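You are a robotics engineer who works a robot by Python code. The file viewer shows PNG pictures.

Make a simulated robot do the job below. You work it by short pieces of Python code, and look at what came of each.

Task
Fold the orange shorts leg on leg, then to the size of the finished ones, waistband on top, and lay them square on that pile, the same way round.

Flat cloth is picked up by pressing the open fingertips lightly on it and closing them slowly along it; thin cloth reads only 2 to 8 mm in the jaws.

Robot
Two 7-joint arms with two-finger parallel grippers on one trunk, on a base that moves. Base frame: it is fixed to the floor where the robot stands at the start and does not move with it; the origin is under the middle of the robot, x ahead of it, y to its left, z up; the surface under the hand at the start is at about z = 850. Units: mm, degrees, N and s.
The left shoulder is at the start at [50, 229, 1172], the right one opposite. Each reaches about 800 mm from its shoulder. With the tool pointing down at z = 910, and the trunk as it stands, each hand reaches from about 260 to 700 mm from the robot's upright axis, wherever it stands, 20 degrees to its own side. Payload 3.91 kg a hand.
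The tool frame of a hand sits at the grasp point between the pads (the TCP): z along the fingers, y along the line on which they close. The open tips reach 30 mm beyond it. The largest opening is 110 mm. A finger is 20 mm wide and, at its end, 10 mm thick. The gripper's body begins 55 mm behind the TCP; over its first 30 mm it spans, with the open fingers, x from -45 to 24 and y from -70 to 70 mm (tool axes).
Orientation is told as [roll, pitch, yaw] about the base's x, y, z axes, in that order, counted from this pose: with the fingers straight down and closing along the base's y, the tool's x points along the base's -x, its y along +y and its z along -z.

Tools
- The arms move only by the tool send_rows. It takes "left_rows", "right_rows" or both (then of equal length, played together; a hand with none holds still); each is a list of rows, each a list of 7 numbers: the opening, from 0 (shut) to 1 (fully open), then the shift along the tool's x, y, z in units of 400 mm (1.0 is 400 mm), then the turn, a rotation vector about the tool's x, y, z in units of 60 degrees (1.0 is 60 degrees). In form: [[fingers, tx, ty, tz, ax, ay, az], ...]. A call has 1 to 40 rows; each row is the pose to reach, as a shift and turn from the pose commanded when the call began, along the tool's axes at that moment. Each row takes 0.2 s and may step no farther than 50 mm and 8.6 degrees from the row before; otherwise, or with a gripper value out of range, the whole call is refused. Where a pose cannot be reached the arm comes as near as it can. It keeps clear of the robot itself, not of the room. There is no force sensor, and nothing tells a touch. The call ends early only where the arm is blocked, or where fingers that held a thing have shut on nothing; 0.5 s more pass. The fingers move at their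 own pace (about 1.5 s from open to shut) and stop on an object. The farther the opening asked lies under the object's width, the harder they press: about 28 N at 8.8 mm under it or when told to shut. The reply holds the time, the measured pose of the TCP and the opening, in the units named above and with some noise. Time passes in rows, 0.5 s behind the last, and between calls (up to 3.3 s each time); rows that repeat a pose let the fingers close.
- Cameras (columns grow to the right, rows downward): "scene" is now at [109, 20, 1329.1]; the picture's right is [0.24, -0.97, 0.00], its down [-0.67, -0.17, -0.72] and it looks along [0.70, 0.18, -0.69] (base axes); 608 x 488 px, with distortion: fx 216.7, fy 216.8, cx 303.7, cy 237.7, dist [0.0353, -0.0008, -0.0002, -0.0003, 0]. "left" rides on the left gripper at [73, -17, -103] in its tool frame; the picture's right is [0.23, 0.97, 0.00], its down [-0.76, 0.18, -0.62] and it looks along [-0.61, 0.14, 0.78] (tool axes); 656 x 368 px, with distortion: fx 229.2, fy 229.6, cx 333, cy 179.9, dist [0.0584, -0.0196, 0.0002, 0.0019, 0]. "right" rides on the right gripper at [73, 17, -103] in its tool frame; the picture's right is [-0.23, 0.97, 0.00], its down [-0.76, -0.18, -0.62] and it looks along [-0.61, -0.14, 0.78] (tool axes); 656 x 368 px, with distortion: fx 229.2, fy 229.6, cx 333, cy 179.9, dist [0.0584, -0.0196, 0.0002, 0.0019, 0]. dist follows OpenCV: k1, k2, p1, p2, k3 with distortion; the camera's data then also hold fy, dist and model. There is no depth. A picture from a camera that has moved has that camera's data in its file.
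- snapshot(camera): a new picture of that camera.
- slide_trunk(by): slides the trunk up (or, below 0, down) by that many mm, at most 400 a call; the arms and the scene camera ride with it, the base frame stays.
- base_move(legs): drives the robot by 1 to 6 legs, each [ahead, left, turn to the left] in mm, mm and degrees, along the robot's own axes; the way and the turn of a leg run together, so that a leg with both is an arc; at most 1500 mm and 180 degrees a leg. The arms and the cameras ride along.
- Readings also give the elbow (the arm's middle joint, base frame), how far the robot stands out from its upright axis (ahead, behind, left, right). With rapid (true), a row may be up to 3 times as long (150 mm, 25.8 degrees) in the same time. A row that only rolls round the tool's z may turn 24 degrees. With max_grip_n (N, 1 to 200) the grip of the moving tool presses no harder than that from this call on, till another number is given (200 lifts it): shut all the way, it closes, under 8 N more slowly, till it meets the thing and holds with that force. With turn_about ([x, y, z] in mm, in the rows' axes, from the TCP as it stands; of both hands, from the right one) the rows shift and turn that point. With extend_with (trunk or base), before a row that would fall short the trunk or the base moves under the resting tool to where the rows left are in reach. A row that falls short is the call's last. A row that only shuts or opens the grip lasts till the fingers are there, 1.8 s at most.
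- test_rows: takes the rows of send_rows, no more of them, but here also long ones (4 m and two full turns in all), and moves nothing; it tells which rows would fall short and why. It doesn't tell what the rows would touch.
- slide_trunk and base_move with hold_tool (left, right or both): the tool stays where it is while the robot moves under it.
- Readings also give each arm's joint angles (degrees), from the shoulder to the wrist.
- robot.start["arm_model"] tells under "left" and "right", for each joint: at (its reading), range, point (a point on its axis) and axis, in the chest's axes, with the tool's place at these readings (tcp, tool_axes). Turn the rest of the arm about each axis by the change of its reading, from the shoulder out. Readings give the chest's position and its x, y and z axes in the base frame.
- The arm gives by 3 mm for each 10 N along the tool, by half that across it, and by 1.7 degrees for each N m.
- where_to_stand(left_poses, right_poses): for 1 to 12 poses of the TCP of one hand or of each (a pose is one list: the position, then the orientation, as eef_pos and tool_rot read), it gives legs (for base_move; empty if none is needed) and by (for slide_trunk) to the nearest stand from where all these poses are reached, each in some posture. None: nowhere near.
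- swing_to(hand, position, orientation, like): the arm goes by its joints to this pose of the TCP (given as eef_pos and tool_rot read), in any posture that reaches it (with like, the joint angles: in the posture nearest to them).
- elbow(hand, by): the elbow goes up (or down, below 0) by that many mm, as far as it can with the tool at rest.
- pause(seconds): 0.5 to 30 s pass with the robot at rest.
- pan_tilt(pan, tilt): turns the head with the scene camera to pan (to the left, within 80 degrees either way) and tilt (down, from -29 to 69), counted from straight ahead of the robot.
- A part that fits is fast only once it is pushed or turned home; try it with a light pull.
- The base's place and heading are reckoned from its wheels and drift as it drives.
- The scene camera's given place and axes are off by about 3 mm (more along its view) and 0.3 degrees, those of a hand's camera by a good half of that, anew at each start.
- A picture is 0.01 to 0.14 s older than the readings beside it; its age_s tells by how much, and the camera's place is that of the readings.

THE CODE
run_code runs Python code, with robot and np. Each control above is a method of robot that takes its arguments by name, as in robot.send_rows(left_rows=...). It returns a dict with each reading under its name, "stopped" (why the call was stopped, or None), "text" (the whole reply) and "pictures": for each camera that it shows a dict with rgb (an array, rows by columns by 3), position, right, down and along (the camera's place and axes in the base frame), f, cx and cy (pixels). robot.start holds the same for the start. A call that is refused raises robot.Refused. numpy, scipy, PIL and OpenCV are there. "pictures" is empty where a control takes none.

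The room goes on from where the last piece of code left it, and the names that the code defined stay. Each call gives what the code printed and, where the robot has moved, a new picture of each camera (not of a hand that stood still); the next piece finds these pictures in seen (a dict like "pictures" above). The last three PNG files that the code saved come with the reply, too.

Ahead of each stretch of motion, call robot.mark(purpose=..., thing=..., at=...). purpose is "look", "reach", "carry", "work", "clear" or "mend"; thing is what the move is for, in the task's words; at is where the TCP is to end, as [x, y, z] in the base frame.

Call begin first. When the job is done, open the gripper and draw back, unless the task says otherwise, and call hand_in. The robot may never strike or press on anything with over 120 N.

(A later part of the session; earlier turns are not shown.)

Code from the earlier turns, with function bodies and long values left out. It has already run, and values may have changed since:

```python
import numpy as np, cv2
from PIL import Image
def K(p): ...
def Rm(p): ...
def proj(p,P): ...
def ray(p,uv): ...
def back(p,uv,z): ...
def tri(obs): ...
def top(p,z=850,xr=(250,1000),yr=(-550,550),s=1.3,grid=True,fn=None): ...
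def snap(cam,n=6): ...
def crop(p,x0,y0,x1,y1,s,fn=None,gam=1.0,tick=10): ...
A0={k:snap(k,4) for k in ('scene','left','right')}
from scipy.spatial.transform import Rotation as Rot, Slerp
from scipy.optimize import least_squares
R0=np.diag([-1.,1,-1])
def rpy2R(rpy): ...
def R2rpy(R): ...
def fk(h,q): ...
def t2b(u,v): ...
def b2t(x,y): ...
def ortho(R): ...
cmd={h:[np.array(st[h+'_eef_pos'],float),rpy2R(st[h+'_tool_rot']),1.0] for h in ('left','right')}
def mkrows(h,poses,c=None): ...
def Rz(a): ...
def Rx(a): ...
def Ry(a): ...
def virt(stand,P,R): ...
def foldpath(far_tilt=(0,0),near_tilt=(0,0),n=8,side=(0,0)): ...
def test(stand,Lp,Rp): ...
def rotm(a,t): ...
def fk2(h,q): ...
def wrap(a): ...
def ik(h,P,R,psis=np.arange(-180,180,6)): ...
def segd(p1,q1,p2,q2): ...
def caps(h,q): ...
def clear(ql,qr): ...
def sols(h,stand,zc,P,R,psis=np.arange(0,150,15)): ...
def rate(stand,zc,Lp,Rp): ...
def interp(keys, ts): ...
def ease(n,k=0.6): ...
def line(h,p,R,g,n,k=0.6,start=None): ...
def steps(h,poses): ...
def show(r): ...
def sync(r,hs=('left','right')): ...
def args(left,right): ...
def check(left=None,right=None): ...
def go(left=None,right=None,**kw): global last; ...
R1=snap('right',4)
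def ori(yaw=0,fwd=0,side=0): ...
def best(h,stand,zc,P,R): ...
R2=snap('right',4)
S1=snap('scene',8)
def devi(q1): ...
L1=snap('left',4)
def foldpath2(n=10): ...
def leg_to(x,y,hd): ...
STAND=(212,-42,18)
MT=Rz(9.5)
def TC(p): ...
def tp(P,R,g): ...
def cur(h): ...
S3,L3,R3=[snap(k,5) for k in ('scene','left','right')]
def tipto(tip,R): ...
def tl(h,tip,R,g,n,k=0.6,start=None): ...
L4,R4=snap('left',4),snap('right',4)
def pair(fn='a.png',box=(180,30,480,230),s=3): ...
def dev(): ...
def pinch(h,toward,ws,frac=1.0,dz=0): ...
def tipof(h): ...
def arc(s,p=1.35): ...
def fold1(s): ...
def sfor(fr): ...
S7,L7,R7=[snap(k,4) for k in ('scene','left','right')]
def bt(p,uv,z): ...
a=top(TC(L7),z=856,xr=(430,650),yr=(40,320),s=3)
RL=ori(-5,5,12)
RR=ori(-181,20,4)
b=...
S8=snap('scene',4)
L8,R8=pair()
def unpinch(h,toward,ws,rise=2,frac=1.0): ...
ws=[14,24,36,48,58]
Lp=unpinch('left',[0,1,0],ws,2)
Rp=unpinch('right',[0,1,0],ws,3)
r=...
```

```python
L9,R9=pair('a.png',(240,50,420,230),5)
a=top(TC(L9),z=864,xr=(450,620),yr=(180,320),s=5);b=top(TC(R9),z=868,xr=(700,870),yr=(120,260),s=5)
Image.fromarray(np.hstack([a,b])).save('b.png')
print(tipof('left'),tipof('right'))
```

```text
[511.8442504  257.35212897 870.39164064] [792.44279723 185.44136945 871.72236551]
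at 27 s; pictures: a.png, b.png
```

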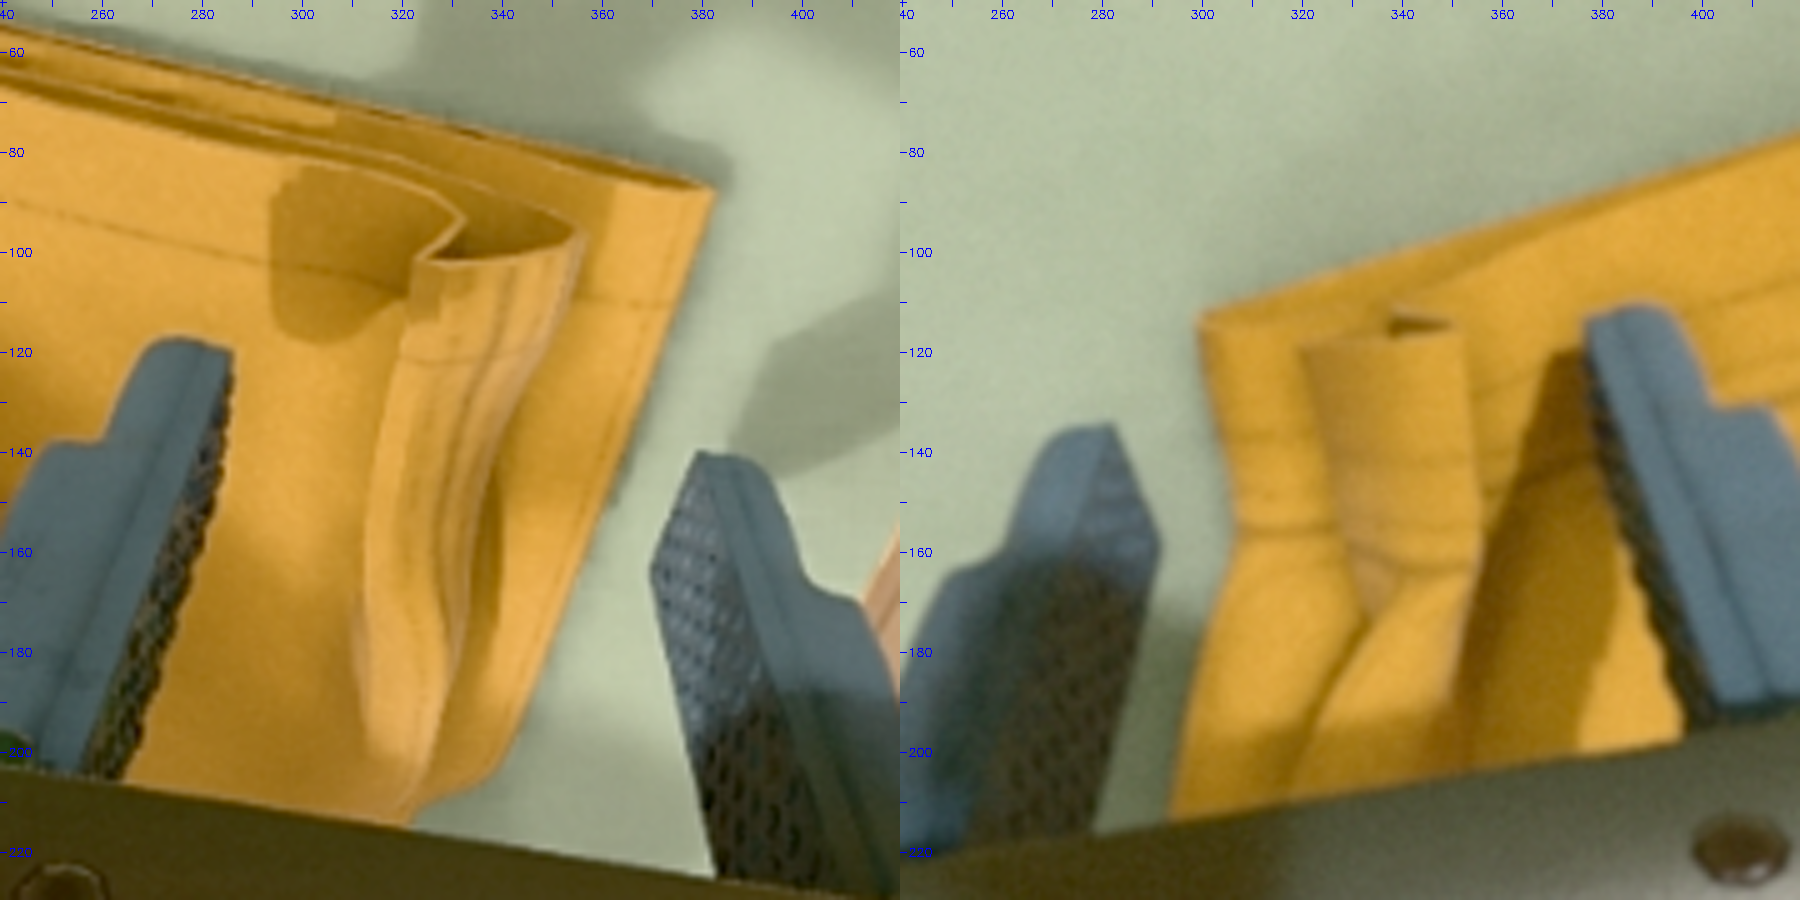

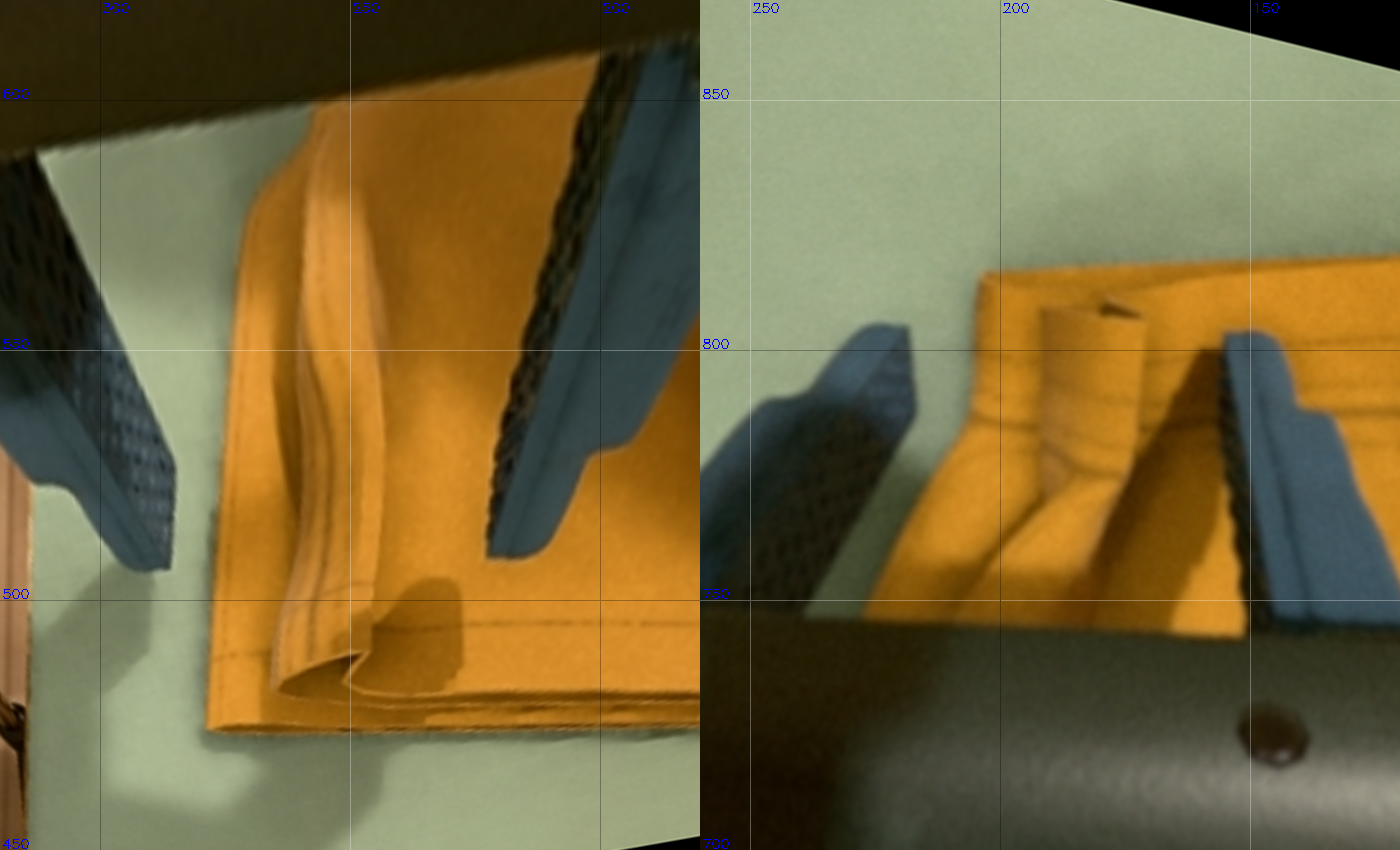

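```python
def fing(h,R,inner,w,sgn):
    # pose (table frame) with the pad tip of the finger on side -sgn at 'inner'; the other finger lies toward sgn (3-vector)
    y=R[:,1]*np.sign(R[:,1]@np.asarray(sgn,float));return tp(tipto(np.asarray(inner,float)+y*w/2,R),R,w/110)
Lk=[(231,869,56),(237,865.5,52),(246,864,45),(256,864,38),(266,864,32),(276,864,27),(286,866,23),(292,876,23),(294,896,23),(292,920,23)]
Rk=[(158,872,56),(163,869.5,52),(171,869,46),(180,869,40),(189,869,34),(198,869,29),(207,871,24),(211,881,24),(209,900,24),(203,925,24)]
Lp=[fing('left',ori(-5,5,12-0.9*i),[507+0.5*i,v,z],w,[0,1,0]) for i,(v,z,w) in enumerate(Lk)]
Rp=[fing('right',ori(-181,min(20+1.3*(i+1),29),4-0.7*min(i+1,7)),[794,v,z+0.15*min(i+1,7)],w,[0,1,0]) for i,(v,z,w) in enumerate(Rk)]
r=check(Lp,Rp)
print([ (MT.T@p[0]).round(0).tolist() for p in Lp]);print([(MT.T@p[0]).round(0).tolist() for p in Rp])
```

```text
left 10 max step [24.3  0.9]
right 10 max step [25.7  1.5]
every row is in reach
[[507.0, 265.0, 893.0], [507.0, 268.0, 890.0], [507.0, 273.0, 890.0], [508.0, 280.0, 891.0], [508.0, 286.0, 891.0], [508.0, 293.0, 892.0], [508.0, 301.0, 894.0], [509.0, 306.0, 905.0], [509.0, 308.0, 925.0], [510.0, 305.0, 949.0]]
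[[784.0, 188.0, 899.0], [783.0, 190.0, 896.0], [782.0, 195.0, 896.0], [782.0, 201.0, 896.0], [781.0, 206.0, 897.0], [780.0, 212.0, 897.0], [780.0, 219.0, 899.0], [780.0, 223.0, 909.0], [780.0, 221.0, 928.0], [780.0, 215.0, 953.0]]
at 27 s; pictures: scene
```

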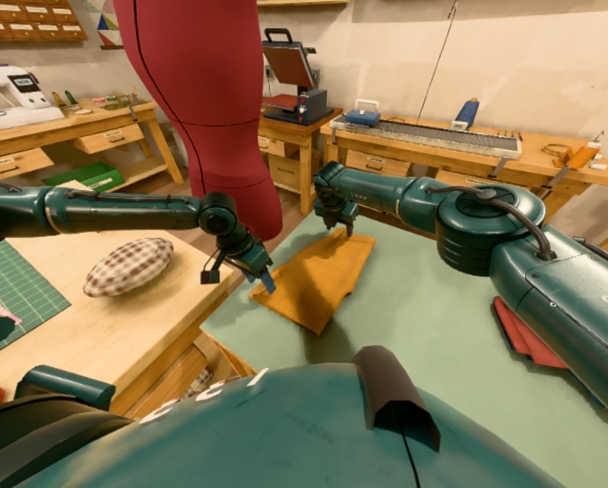

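```python
robot.mark(purpose='work',thing='smooth the folded edge of the orange shorts',at=[float(v) for v in Lp[-1][0]])
r=go(Lp,Rp)
S10,L10,R10=[snap(k,4) for k in ('scene','left','right')]
top(TC(S10),z=864,xr=(430,870),yr=(0,340),s=2.5,fn='a.png')
Image.fromarray(np.vstack([crop(L10,60,0,560,230,3,None,0.7,10),crop(R10,160,0,660,230,3,None,0.7,10)[:,:1488].copy() if False else crop(R10,156,0,656,230,3,None,0.7,10)])).save('b.png')
```

```text
t 29.8 stopped None
left [452.4 385.1 949.1] uv [509.8 305.2] err [-0.1 -0.3 -0. ] rot [-3.5, -5.2, 4.8] w 23.2 q [92.1, 64.1, -99.6, 122.5, 86.3, -76.7, 36.0] elb [170.0, 531.9, 1175.7]
right [734.5 340.6 953.4] uv [780.6 214.7] err [1.  0.3 0.8] rot [-1.6, 28.8, -172.4] w 23.5 q [94.2, -15.0, -114.9, 43.2, -97.0, 68.2, 82.9] elb [584.0, 35.9, 1187.0]
base [215.9, -3.4, 27.2] chest [217.2, -4.3, 1173.5] out [650.0, 300.0, 560.0, 300.0]
at 30 s; pictures: scene, right, left, a.png, b.png
```

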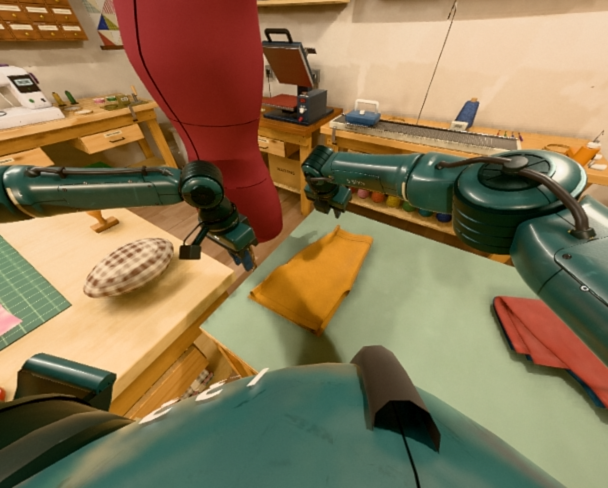

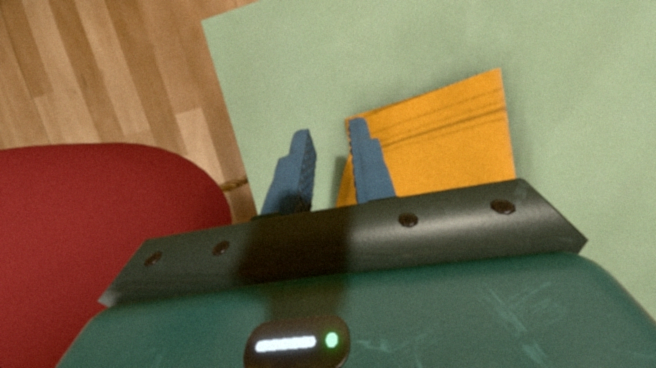

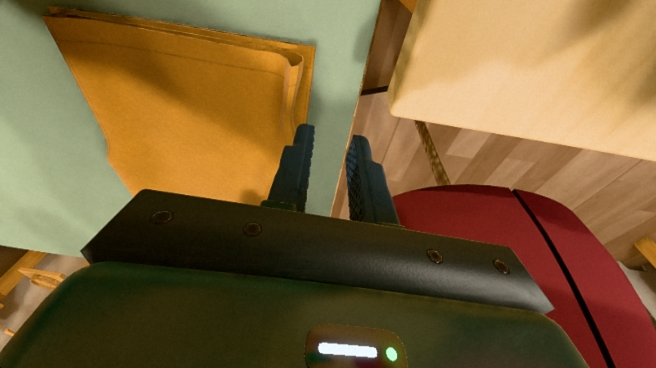

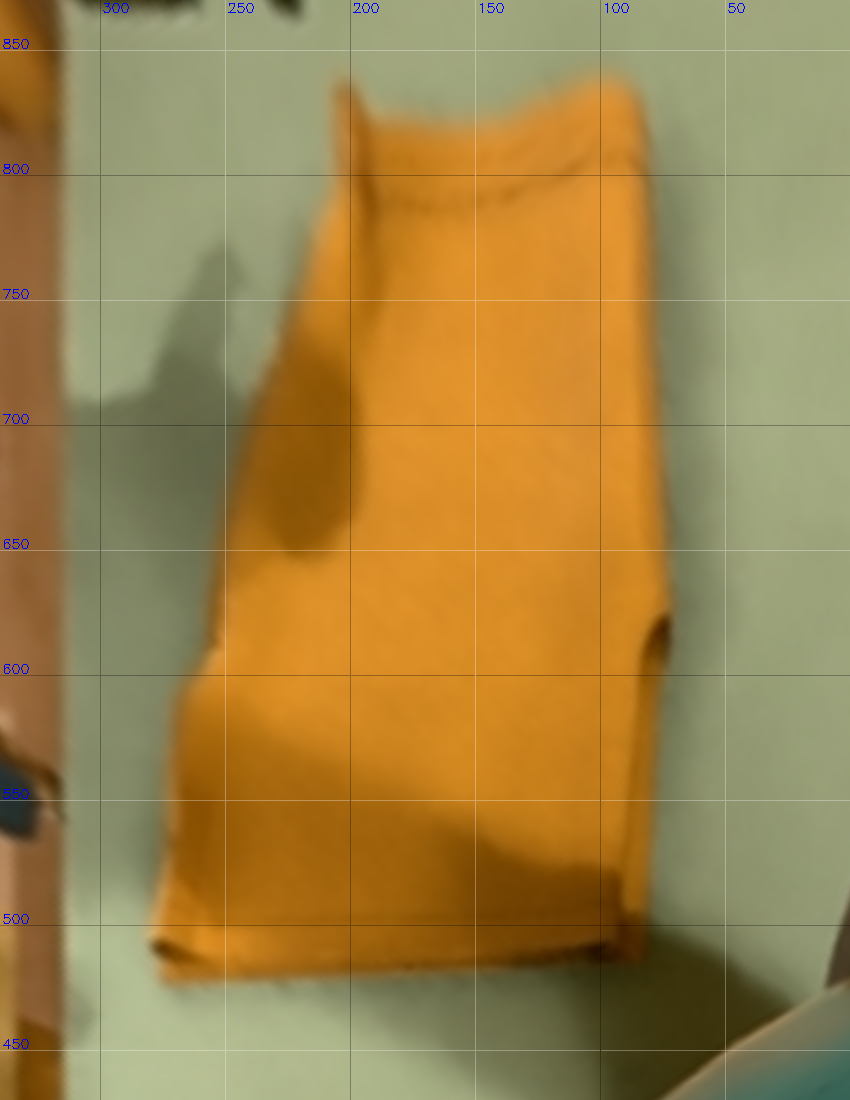

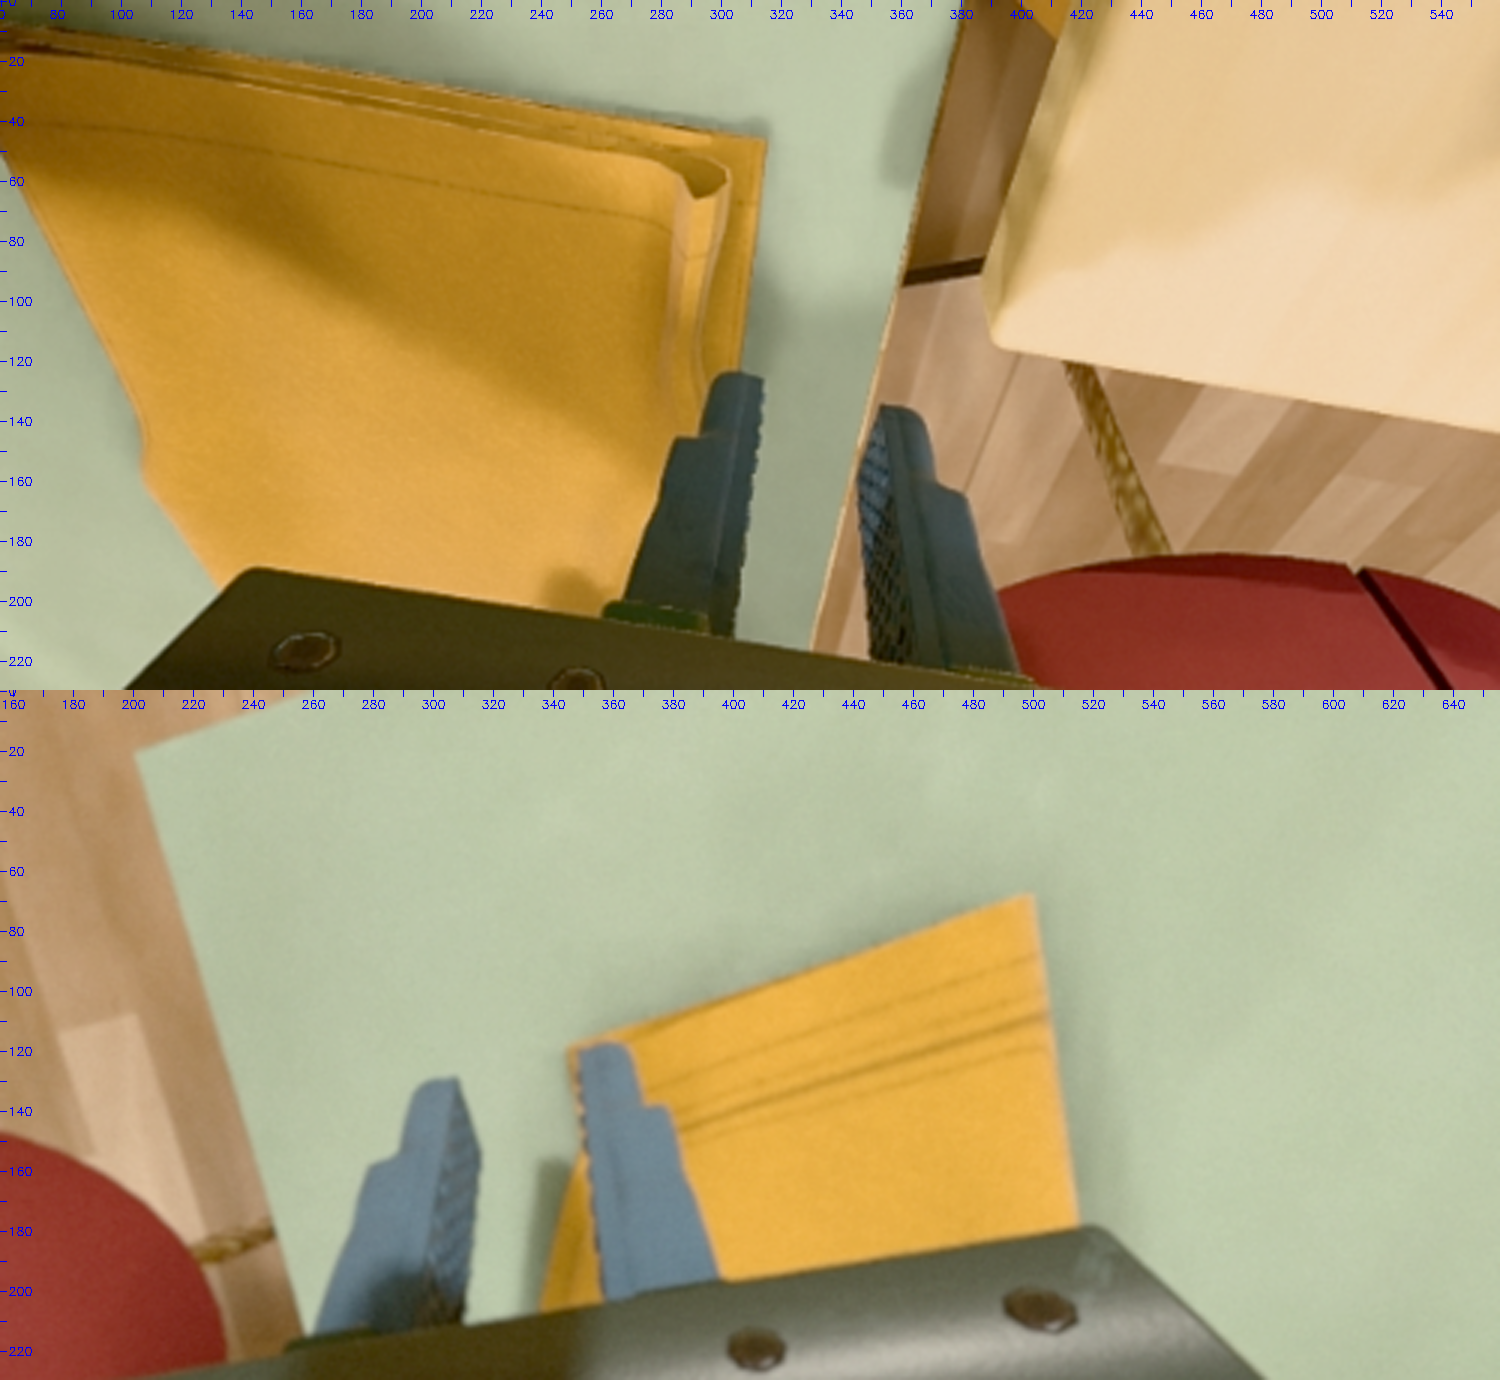

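```python
a=crop(R2,240,0,450,120,7,None,0.8,5)
b=crop(S10,480,285,608,420,7,None,0.8,5)
Image.fromarray(a).save('a.png');Image.fromarray(b).save('b.png')
c=crop(L3,0,15,190,190,7,'c.png',0.8,5)
```

```text
at 30 s; pictures: a.png, b.png, c.png
```

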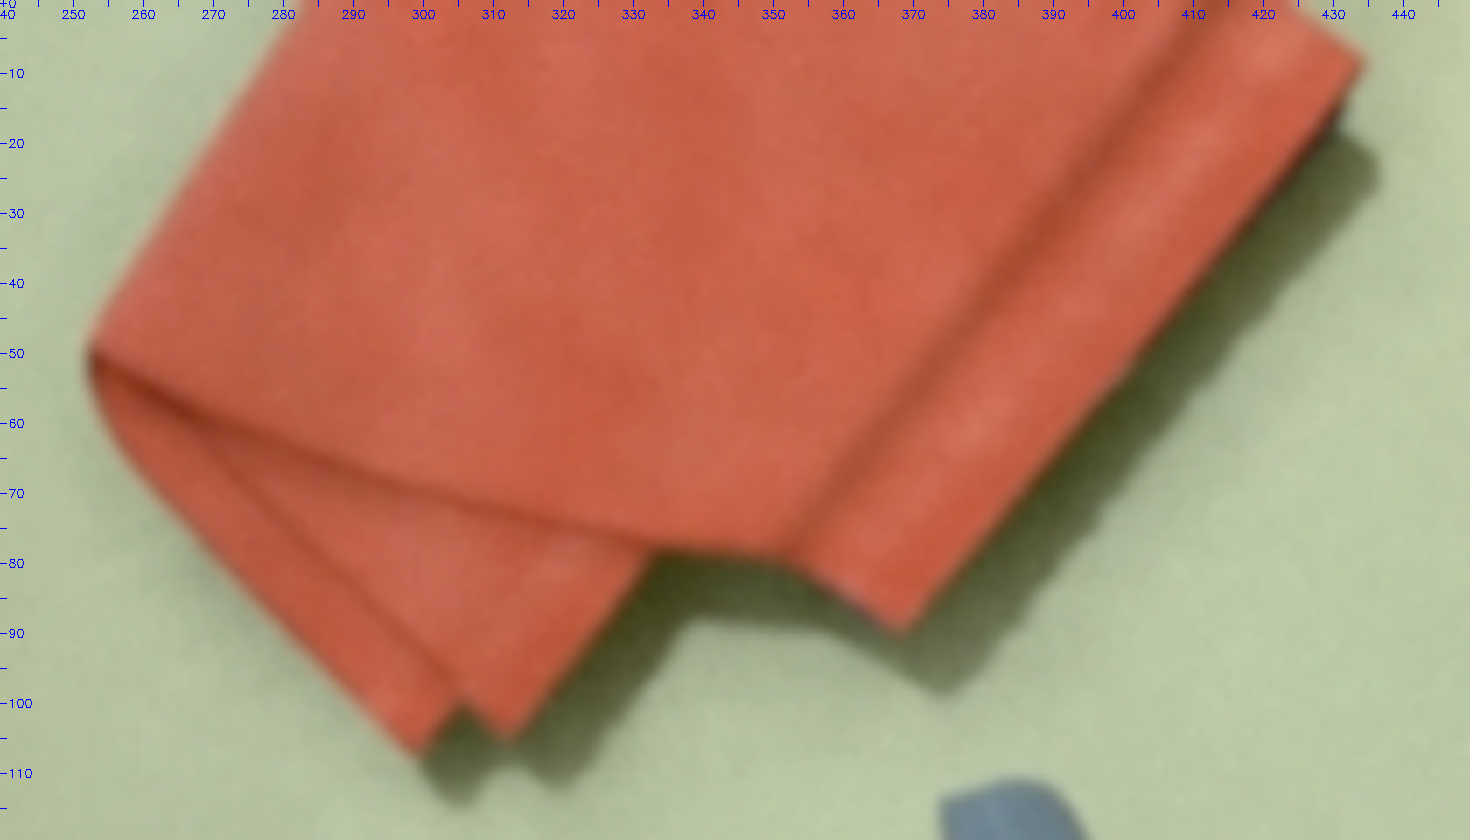

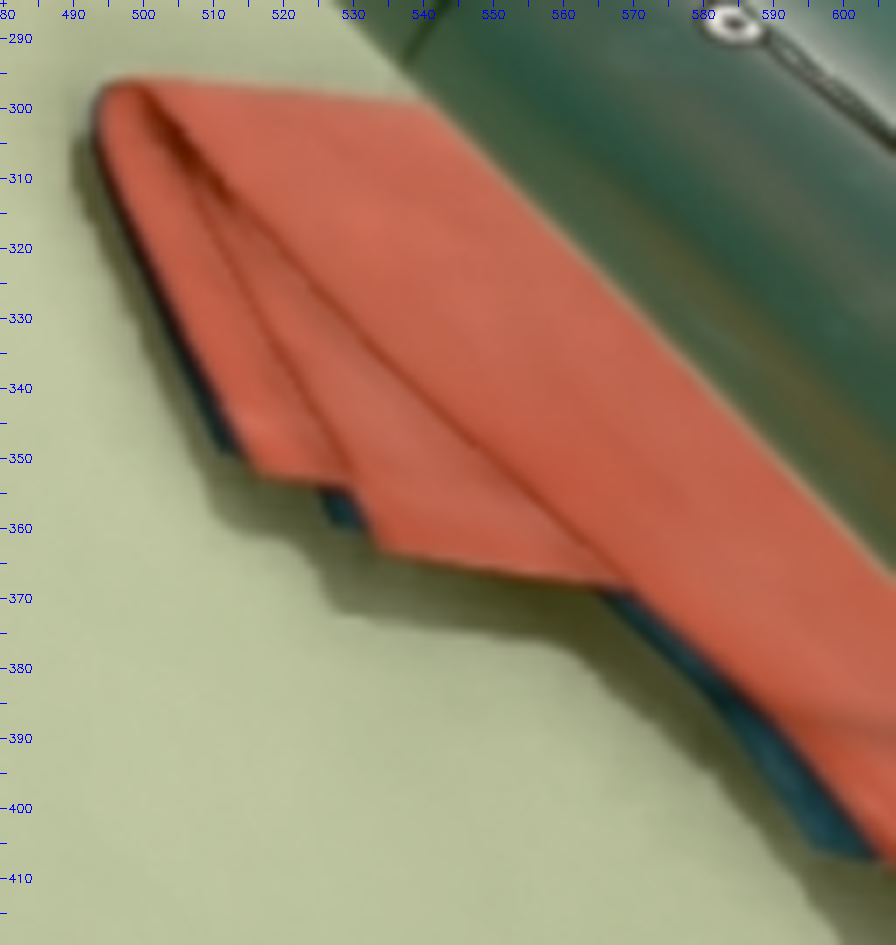

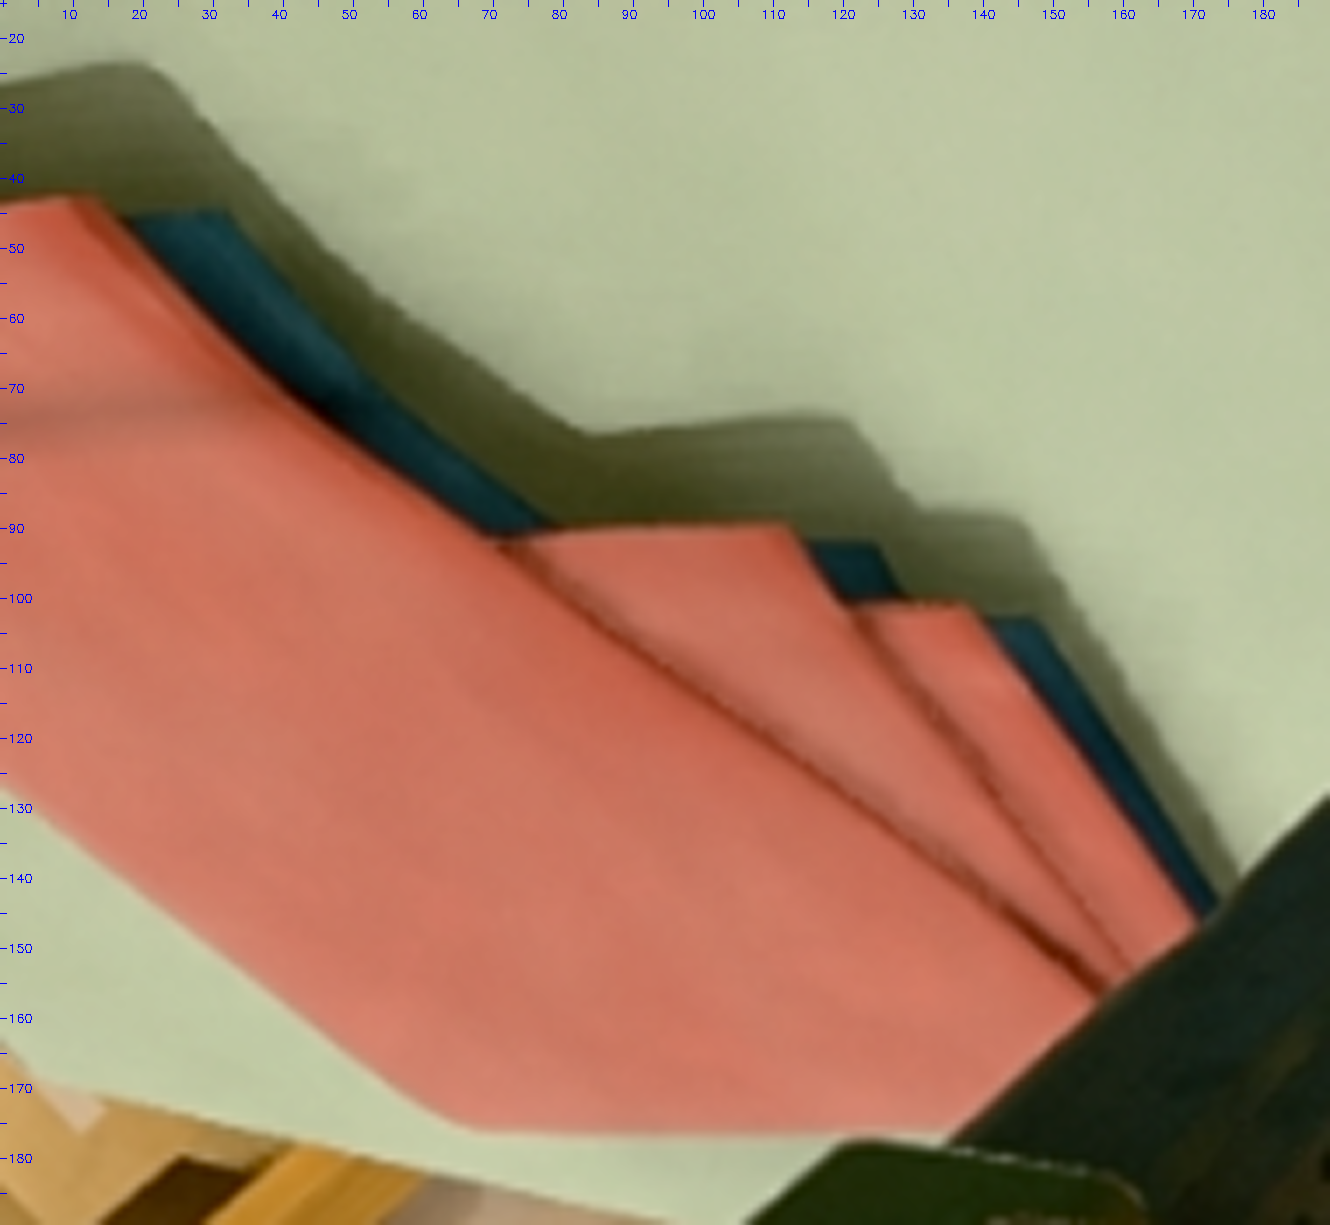

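```python
views={'S0':S1,'L0':A0['left'],'R0':A0['right'],'R1':R1,'R2':R2,'L1':L1,'S3':S3,'L3':L3,'R3':R3,'L4':L4,'R4':R4}
obs={
'p1':{'S0':(434.7,232.8),'R0':(279.5,191),'R1':(509,65),'R2':(368.3,90),'L3':(13,42.5)},
'p2':{'S0':(469,222),'R1':(567,109),'R2':(434.5,8)},
'p3':{'S0':(404,227),'R0':(321,186.5),'R2':(312,105.7),'S3':(534,363),'L3':(112,89.3)},
'p4':{'S0':(395.5,225.5),'R0':(332,185),'R2':(299,108),'S3':(517,352),'L3':(137.7,100.7),'L0':(9,153)},
'p5':{'S0':(379.7,202.3),'R2':(252.3,49.5),'S3':(497.5,296.3),'L0':(69,207.5)},
'p6':{'S0':(423.5,191.3),'L0':(8,230),'L3':(66,176)},
'NL':{'S0':(181.5,298),'S3':(200.5,327)},
'NR':{'S0':(566,327),'R0':(102,105),'R2':(588,203),'L1':(97,141.5)},
'FL':{'S0':(244.5,182),'R0':(628,191),'R2':(30.5,124),'S3':(321,202),'R3':(163,102.5)},
'Rin':{'S0':(302.7,268),'L0':(141.5,43.5),'R0':(475,19.5),'L1':(468.5,176),'S3':(340,353.5),'L3':(431,28.5),'L4':(553,148)},
'Rout':{'S0':(374.5,270.5),'R0':(339,81),'R1':(332,11),'L1':(344,182.5),'L4':(323.5,62)},
'Lin':{'S0':(281.5,266),'L0':(186.5,48),'L1':(511,173),'S3':(317,337),'L3':(479.5,52),'L4':(609,167)},
'Lout':{'S0':(213,261.5),'L0':(332,61),'S3':(247,294),'L3':(623,116.5)},
'wR':{'R2':(185,81),'R3':(370,177),'R4':(357,95)},
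'wL':{'R0':(573,173),'R2':(78,147),'R3':(216,169.5),'R4':(42,159)},
}
def BA(views,obs,zfix,sp=3.,sr=0.5):
    vn=list(views);pn=list(obs)
    X0=np.array([tri([(views[v],uv) for v,uv in obs[p].items()])[0] for p in pn])
    def cam(v,d):
        p=dict(views[v]);Rr=Rot.from_rotvec(np.radians(d[3:])).as_matrix();p['position']=p['position']+d[:3]
        for k in ('right','down','along'): p[k]=Rr@p[k]
        return p
    def res(x):
        D=x[:6*len(vn)].reshape(-1,6);X=x[6*len(vn):].reshape(-1,3);C={v:cam(v,D[i]) for i,v in enumerate(vn)};o=[]
        for j,p in enumerate(pn):
            for v,uv in obs[p].items(): o+=list((proj(C[v],X[j])-uv)/(1.5 if p in('p5','p6') else 0.6))
            if p in zfix: o.append((X[j,2]-zfix[p])/1.5)
        return np.r_[o,(D[:,:3]/sp).ravel(),(D[:,3:]/sr).ravel()]
    s=least_squares(res,np.r_[np.zeros(6*len(vn)),X0.ravel()],loss='soft_l1')
    D=s.x[:6*len(vn)].reshape(-1,6);X=s.x[6*len(vn):].reshape(-1,3)
    print('cost',s.cost)
    return {v:cam(v,D[i]) for i,v in enumerate(vn)},dict(zip(pn,X)),dict(zip(vn,D))
C,X,D=BA(views,obs,{'NL':850,'NR':850,'FL':850,'Rin':854,'Lin':854})
for p in X: print(p,(MT.T@X[p]).round(1))
for v in D: print(v,D[v].round(2))
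XT={p:MT.T@X[p] for p in X}
e=XT['p2']-XT['p1'];e[2]=0;e/=np.linalg.norm(e);n=np.array([-e[1],e[0],0]);print('pile yaw (table)',np.degrees(np.arctan2(n[1],n[0])))
for p in ('p1','p2','p3','p4','p5','p6'): print(p,round((XT[p]-XT['p2'])@n,1),round(-(XT[p]-XT['p2'])@e,1))
top(TC(C['S0']),z=880,xr=(580,900),yr=(-520,-180),s=3,fn='a.png');top(TC(C['R2']),z=878,xr=(580,900),yr=(-520,-180),s=3,fn='b.png')
```

```text
cost 28.577910176353406
p1 [ 631.2 -352.3  870.7]
p2 [ 684.2 -473.1  872.7]
p3 [ 651.2 -266.5  872.8]
p4 [ 659.7 -245.   869.1]
p5 [ 780.2 -215.4  873.5]
p6 [ 862.1 -394.4  873.8]
NL [369.  324.  850.2]
NR [ 368.4 -532.3  850.1]
FL [933.3 326.2 849.5]
Rin [480.1  37.5 853.5]
Rout [ 476.7 -155.   861.5]
Lin [480.1  94.4 854.5]
Lout [480.2 287.2 859.4]
wR [811.8 -70.9 858.3]
wL [810.5 194.5 867.7]
S0 [-0.86 -0.47 -2.77  0.45  0.1  -0.06]
L0 [ 1.37  2.38  1.95  0.11 -0.42  0.25]
R0 [ 0.66 -2.58 -0.4   0.02 -0.27 -0.26]
R1 [-2.67 -1.52 -0.55 -0.58  0.34  0.12]
R2 [-2.38 -2.64 -1.32  0.38  0.5  -0.27]
L1 [ 0.29  0.91  4.38 -0.49 -0.4   0.4 ]
S3 [-0.9   2.36 -1.15  0.3   0.22  0.22]
L3 [ 3.49 -0.61  4.05  0.11 -0.25  0.69]
R3 [-0.24  0.35 -0.36 -0.17  0.1   0.24]
L4 [ 2.97  3.27 -0.01 -0.22 -0.19  0.03]
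R4 [-0.8  -0.82 -0.23 -0.15  0.06 -0.31]
pile yaw (table) 23.674696054070058
p1 0.0 131.9
p2 0.0 0.0
p3 52.7 202.5
p4 69.2 218.8
p5 191.4 197.5
p6 194.6 0.7
at 30 s; pictures: a.png, b.png
```

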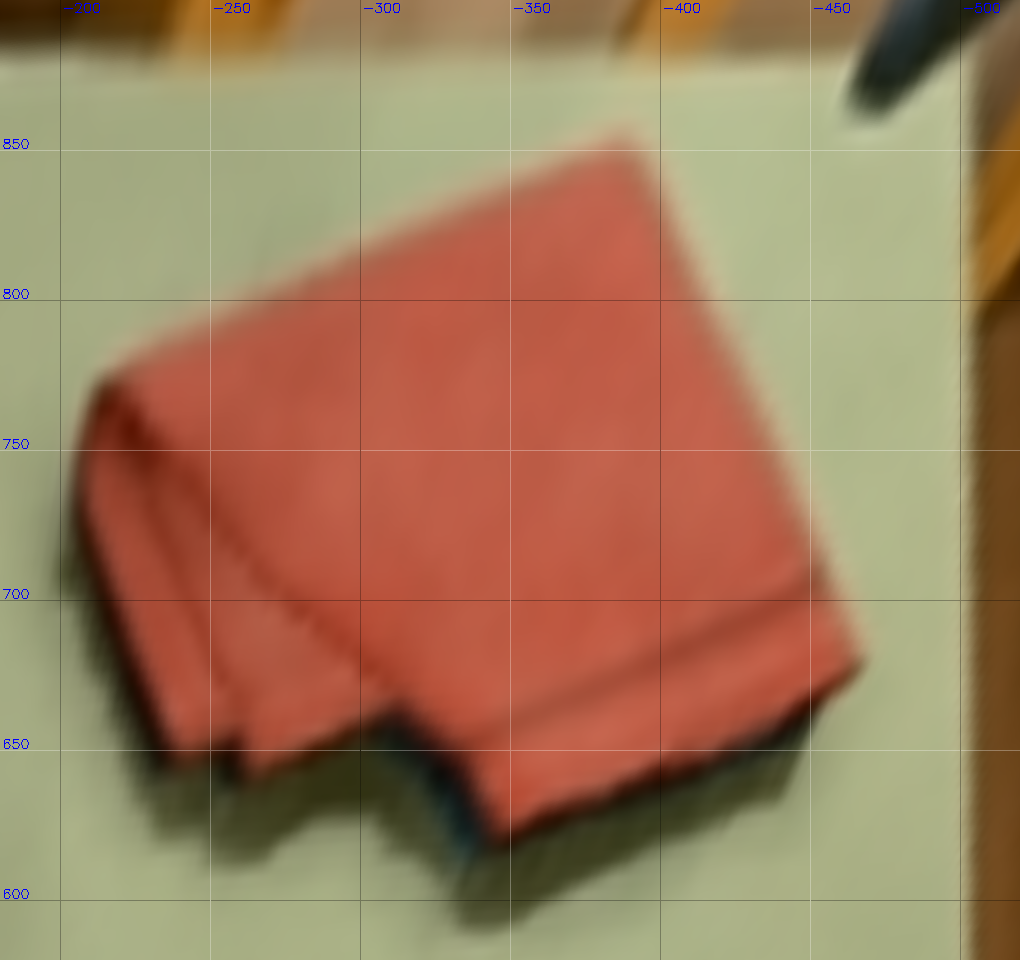

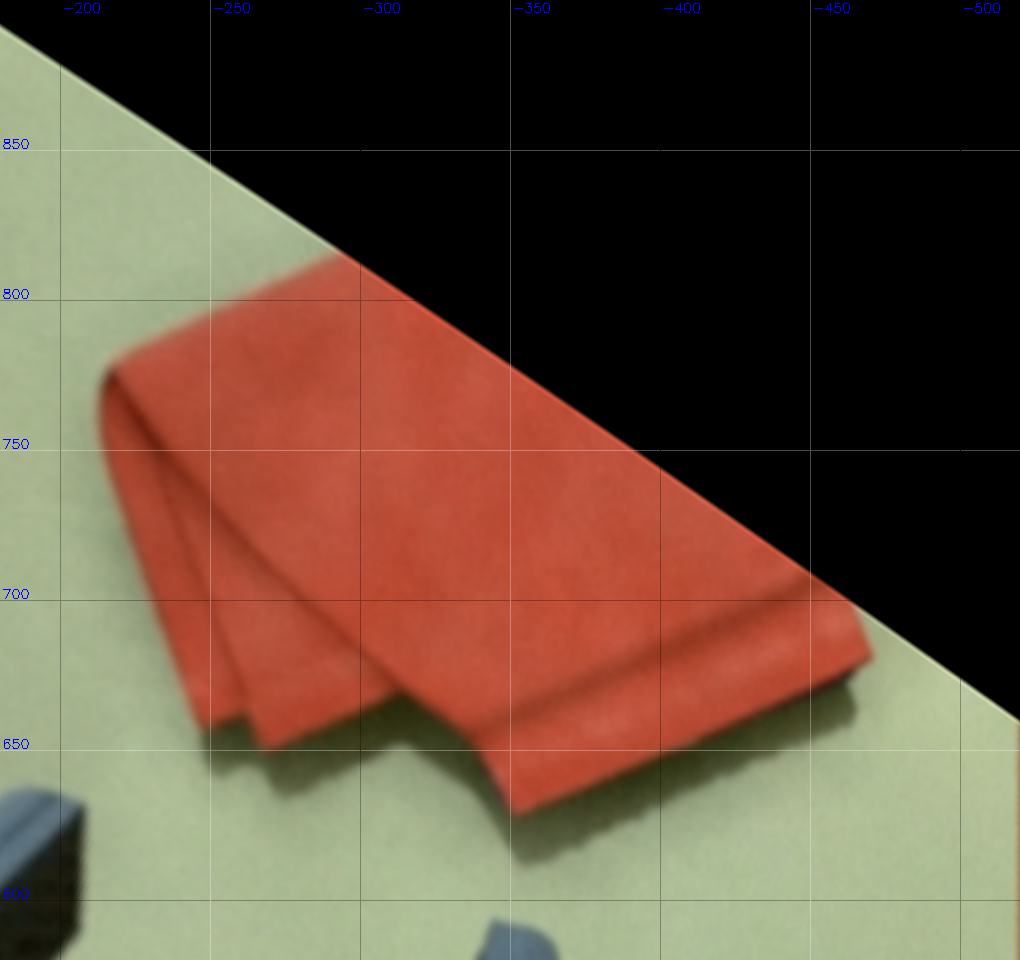

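```python
print(bt(R10,[(346,119)],862),bt(R10,[(499,68)],866),bt(L10,[(314.5,46.5)],855),bt(L10,[(46,18)],860))
RW=ori(-270,0,-10)
def fold2(s,t0,uend,zend,phi,R0w,hmax):
    x,z=arc(s);f=(x+1)/2
    Rr=Ry(-phi*f)@R0w
    return tp(tipto([t0[0]+(uend-t0[0])*f,t0[1],t0[2]+z*hmax+(zend-t0[2])*f],Rr),Rr,0)
Rp=tl('right',[799,140,895],RW,48/110,14,0.4)
Rq=tl('right',[799,140,857],RW,48/110,3,0.4,start=Rp[-1])
for phi in (20,30,40):
    Rf=[fold2(s,[777,140,857],458,868,phi,RW,140) for s in np.linspace(0,1,15)]
    r=check(right=Rp+Rq+Rf)
    print([best('right',STAND,1172,MT.T@p[0],MT.T@p[1]) for p in [Rp[-1],Rq[-1]]+Rf])
print(steps('right',Rp))
```

```text
[[813.7 208.8 862. ]] [[822.4  85.3 866. ]] [[476.  278.4 855. ]] [[488.9  86.1 860. ]]
right 32 max step [36.8  8.3]
right hand would fall short: row 27, 28, 29, 30, 31, 32 (row 27: the arm would meet the robot's body; short by 8.0 mm and 0.0 degrees; another posture of the arm reaches the last pose; with extend_with the robot looks for a place from which the rows are in reach)
[25, 23, 24, 20, 15, 12, 36, 36, 36, 22, 15, 23, 27, 25, 23, 19, 17]
right 32 max step [37.2  8.3]
right hand would fall short: row 26, 27, 28, 29, 30, 31, 32 (row 26: the arm would meet the robot's body; short by 9.0 mm and 1.0 degrees; another posture of the arm reaches the last pose; with extend_with the robot looks for a place from which the rows are in reach)
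[25, 23, 24, 20, 15, 11, 36, 36, 26, 10, 20, 27, 25, 21, 17, 15, 12]
right 32 max step [37.5  8.3]
right hand would fall short: row 26, 27, 28, 29, 30, 31, 32 (row 26: the arm would meet the robot's body; short by 34.0 mm and 4.0 degrees; the last pose is in reach with the trunk moved by 100.0 mm; with extend_with the robot looks for a place from which the rows are in reach)
[25, 23, 24, 20, 15, 35, 36, 36, 15, 15, 26, 25, 21, 17, 12, 7, 6]
[7.6 8.3]
at 30 s; pictures: scene
```

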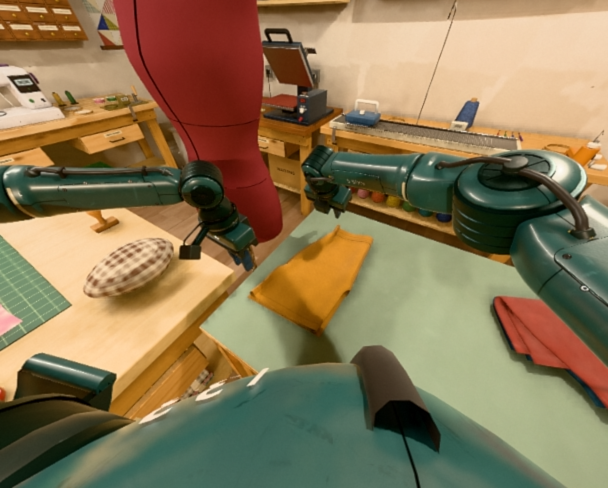

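```python
RW=ori(-90,0,-10)
Rp=tl('right',[799,140,895],RW,48/110,14,0.4)
Rq=tl('right',[799,140,857],RW,48/110,3,0.4,start=Rp[-1])
for phi in (20,30,40):
    Rf=[fold2(s,[777,140,857],458,868,phi,RW,140) for s in np.linspace(0,1,15)]
    r=check(right=Rp+Rq+Rf)
print(steps('right',Rp))
keys=[([595,160,900],ori(-90)),([595,160,865],ori(-90)),([560,160,1000],ori(-90)),([520,160,1060],ori(-90)),([560,-100,1075],ori(-78)),([640,-385,1075],ori(-66)),([720,-350,1000],ori(-66)),([800,-315,890],ori(-66))]
r=check(right=Rp+[tp(tipto(a,b),b,0) for a,b in keys])
print([best('right',STAND,1172,tipto(a,b),b) for a,b in keys])
```

```text
right 32 max step [36.8  8.1]
every row is in reach
right 32 max step [37.2  8.1]
every row is in reach
right 32 max step [37.5  8.1]
right hand would fall short: row 32 (row 32: the arm would meet the robot's body; short by 33.0 mm and 2.0 degrees; the last pose is in reach with the trunk moved by 100.0 mm; with extend_with the robot looks for a place from which the rows are in reach)
[7.6 8.1]
right 22 max step [296.  12.]
every row is in reach
[25, 24, 24, 22, 15, 0, 21, 37]
at 30 s; pictures: scene
```

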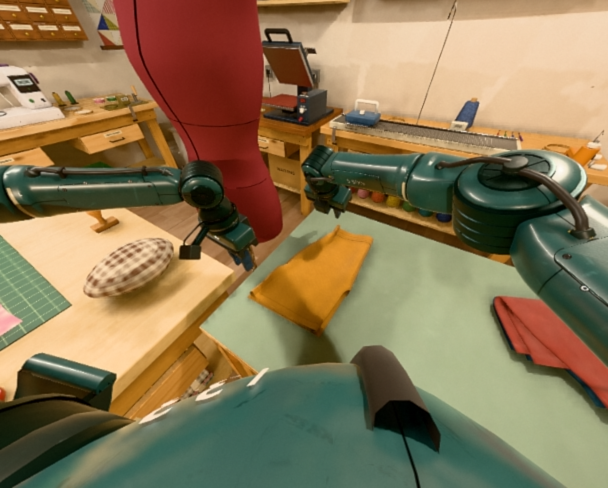

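```python
AY=3.5
RW=Rz(AY)@ori(-90,0,-10)
Rp=tl('right',[801,143,897],RW,50/110,14,0.25)
RLp=Rz(-50)@Ry(-20)@R0
Lp=line('left',MT@np.array([455,325,1030.]),MT@RLp,1.0,14,0.6)
r=check(Lp,Rp)
if 'every row' in r['text'] and steps('right',Rp)[1]<8.6:
    robot.mark(purpose='reach',thing='waistband of the orange shorts',at=[float(v) for v in Rp[-1][0]])
    r=go(Lp,Rp)
    S11,L11,R11=[snap(k,4) for k in ('scene','left','right')]
    crop(R11,120,0,560,230,3,'a.png',0.7)
    top(TC(R11),z=862,xr=(720,880),yr=(50,240),s=5,fn='b.png')
```

```text
left 14 max step [9.5 4.5]
right 14 max step [6.8 7.8]
every row is in reach
t 33.0 stopped None
left [ 395.7  395.5 1029.7] uv [455.5 324.8] err [ 0.6 -0.1 -0.3] rot [0.1, -20.2, -40.5] w 109.6 q [96.7, 85.2, -89.3, 131.2, 102.7, -76.3, -22.1] elb [57.0, 515.9, 1178.9]
right [767.8 268.2 927.1] uv [801.5 137.8] err [0.2 0.  0.6] rot [0.0, 10.1, -77.0] w 50.5 q [87.1, -0.1, -99.6, 38.0, -77.7, 73.9, -39.2] elb [632.1, -25.9, 1154.8]
base [215.9, -3.4, 27.2] chest [217.1, -4.4, 1173.5] out [670.0, 300.0, 600.0, 300.0]
at 33 s; pictures: scene, right, left, a.png, b.png
```

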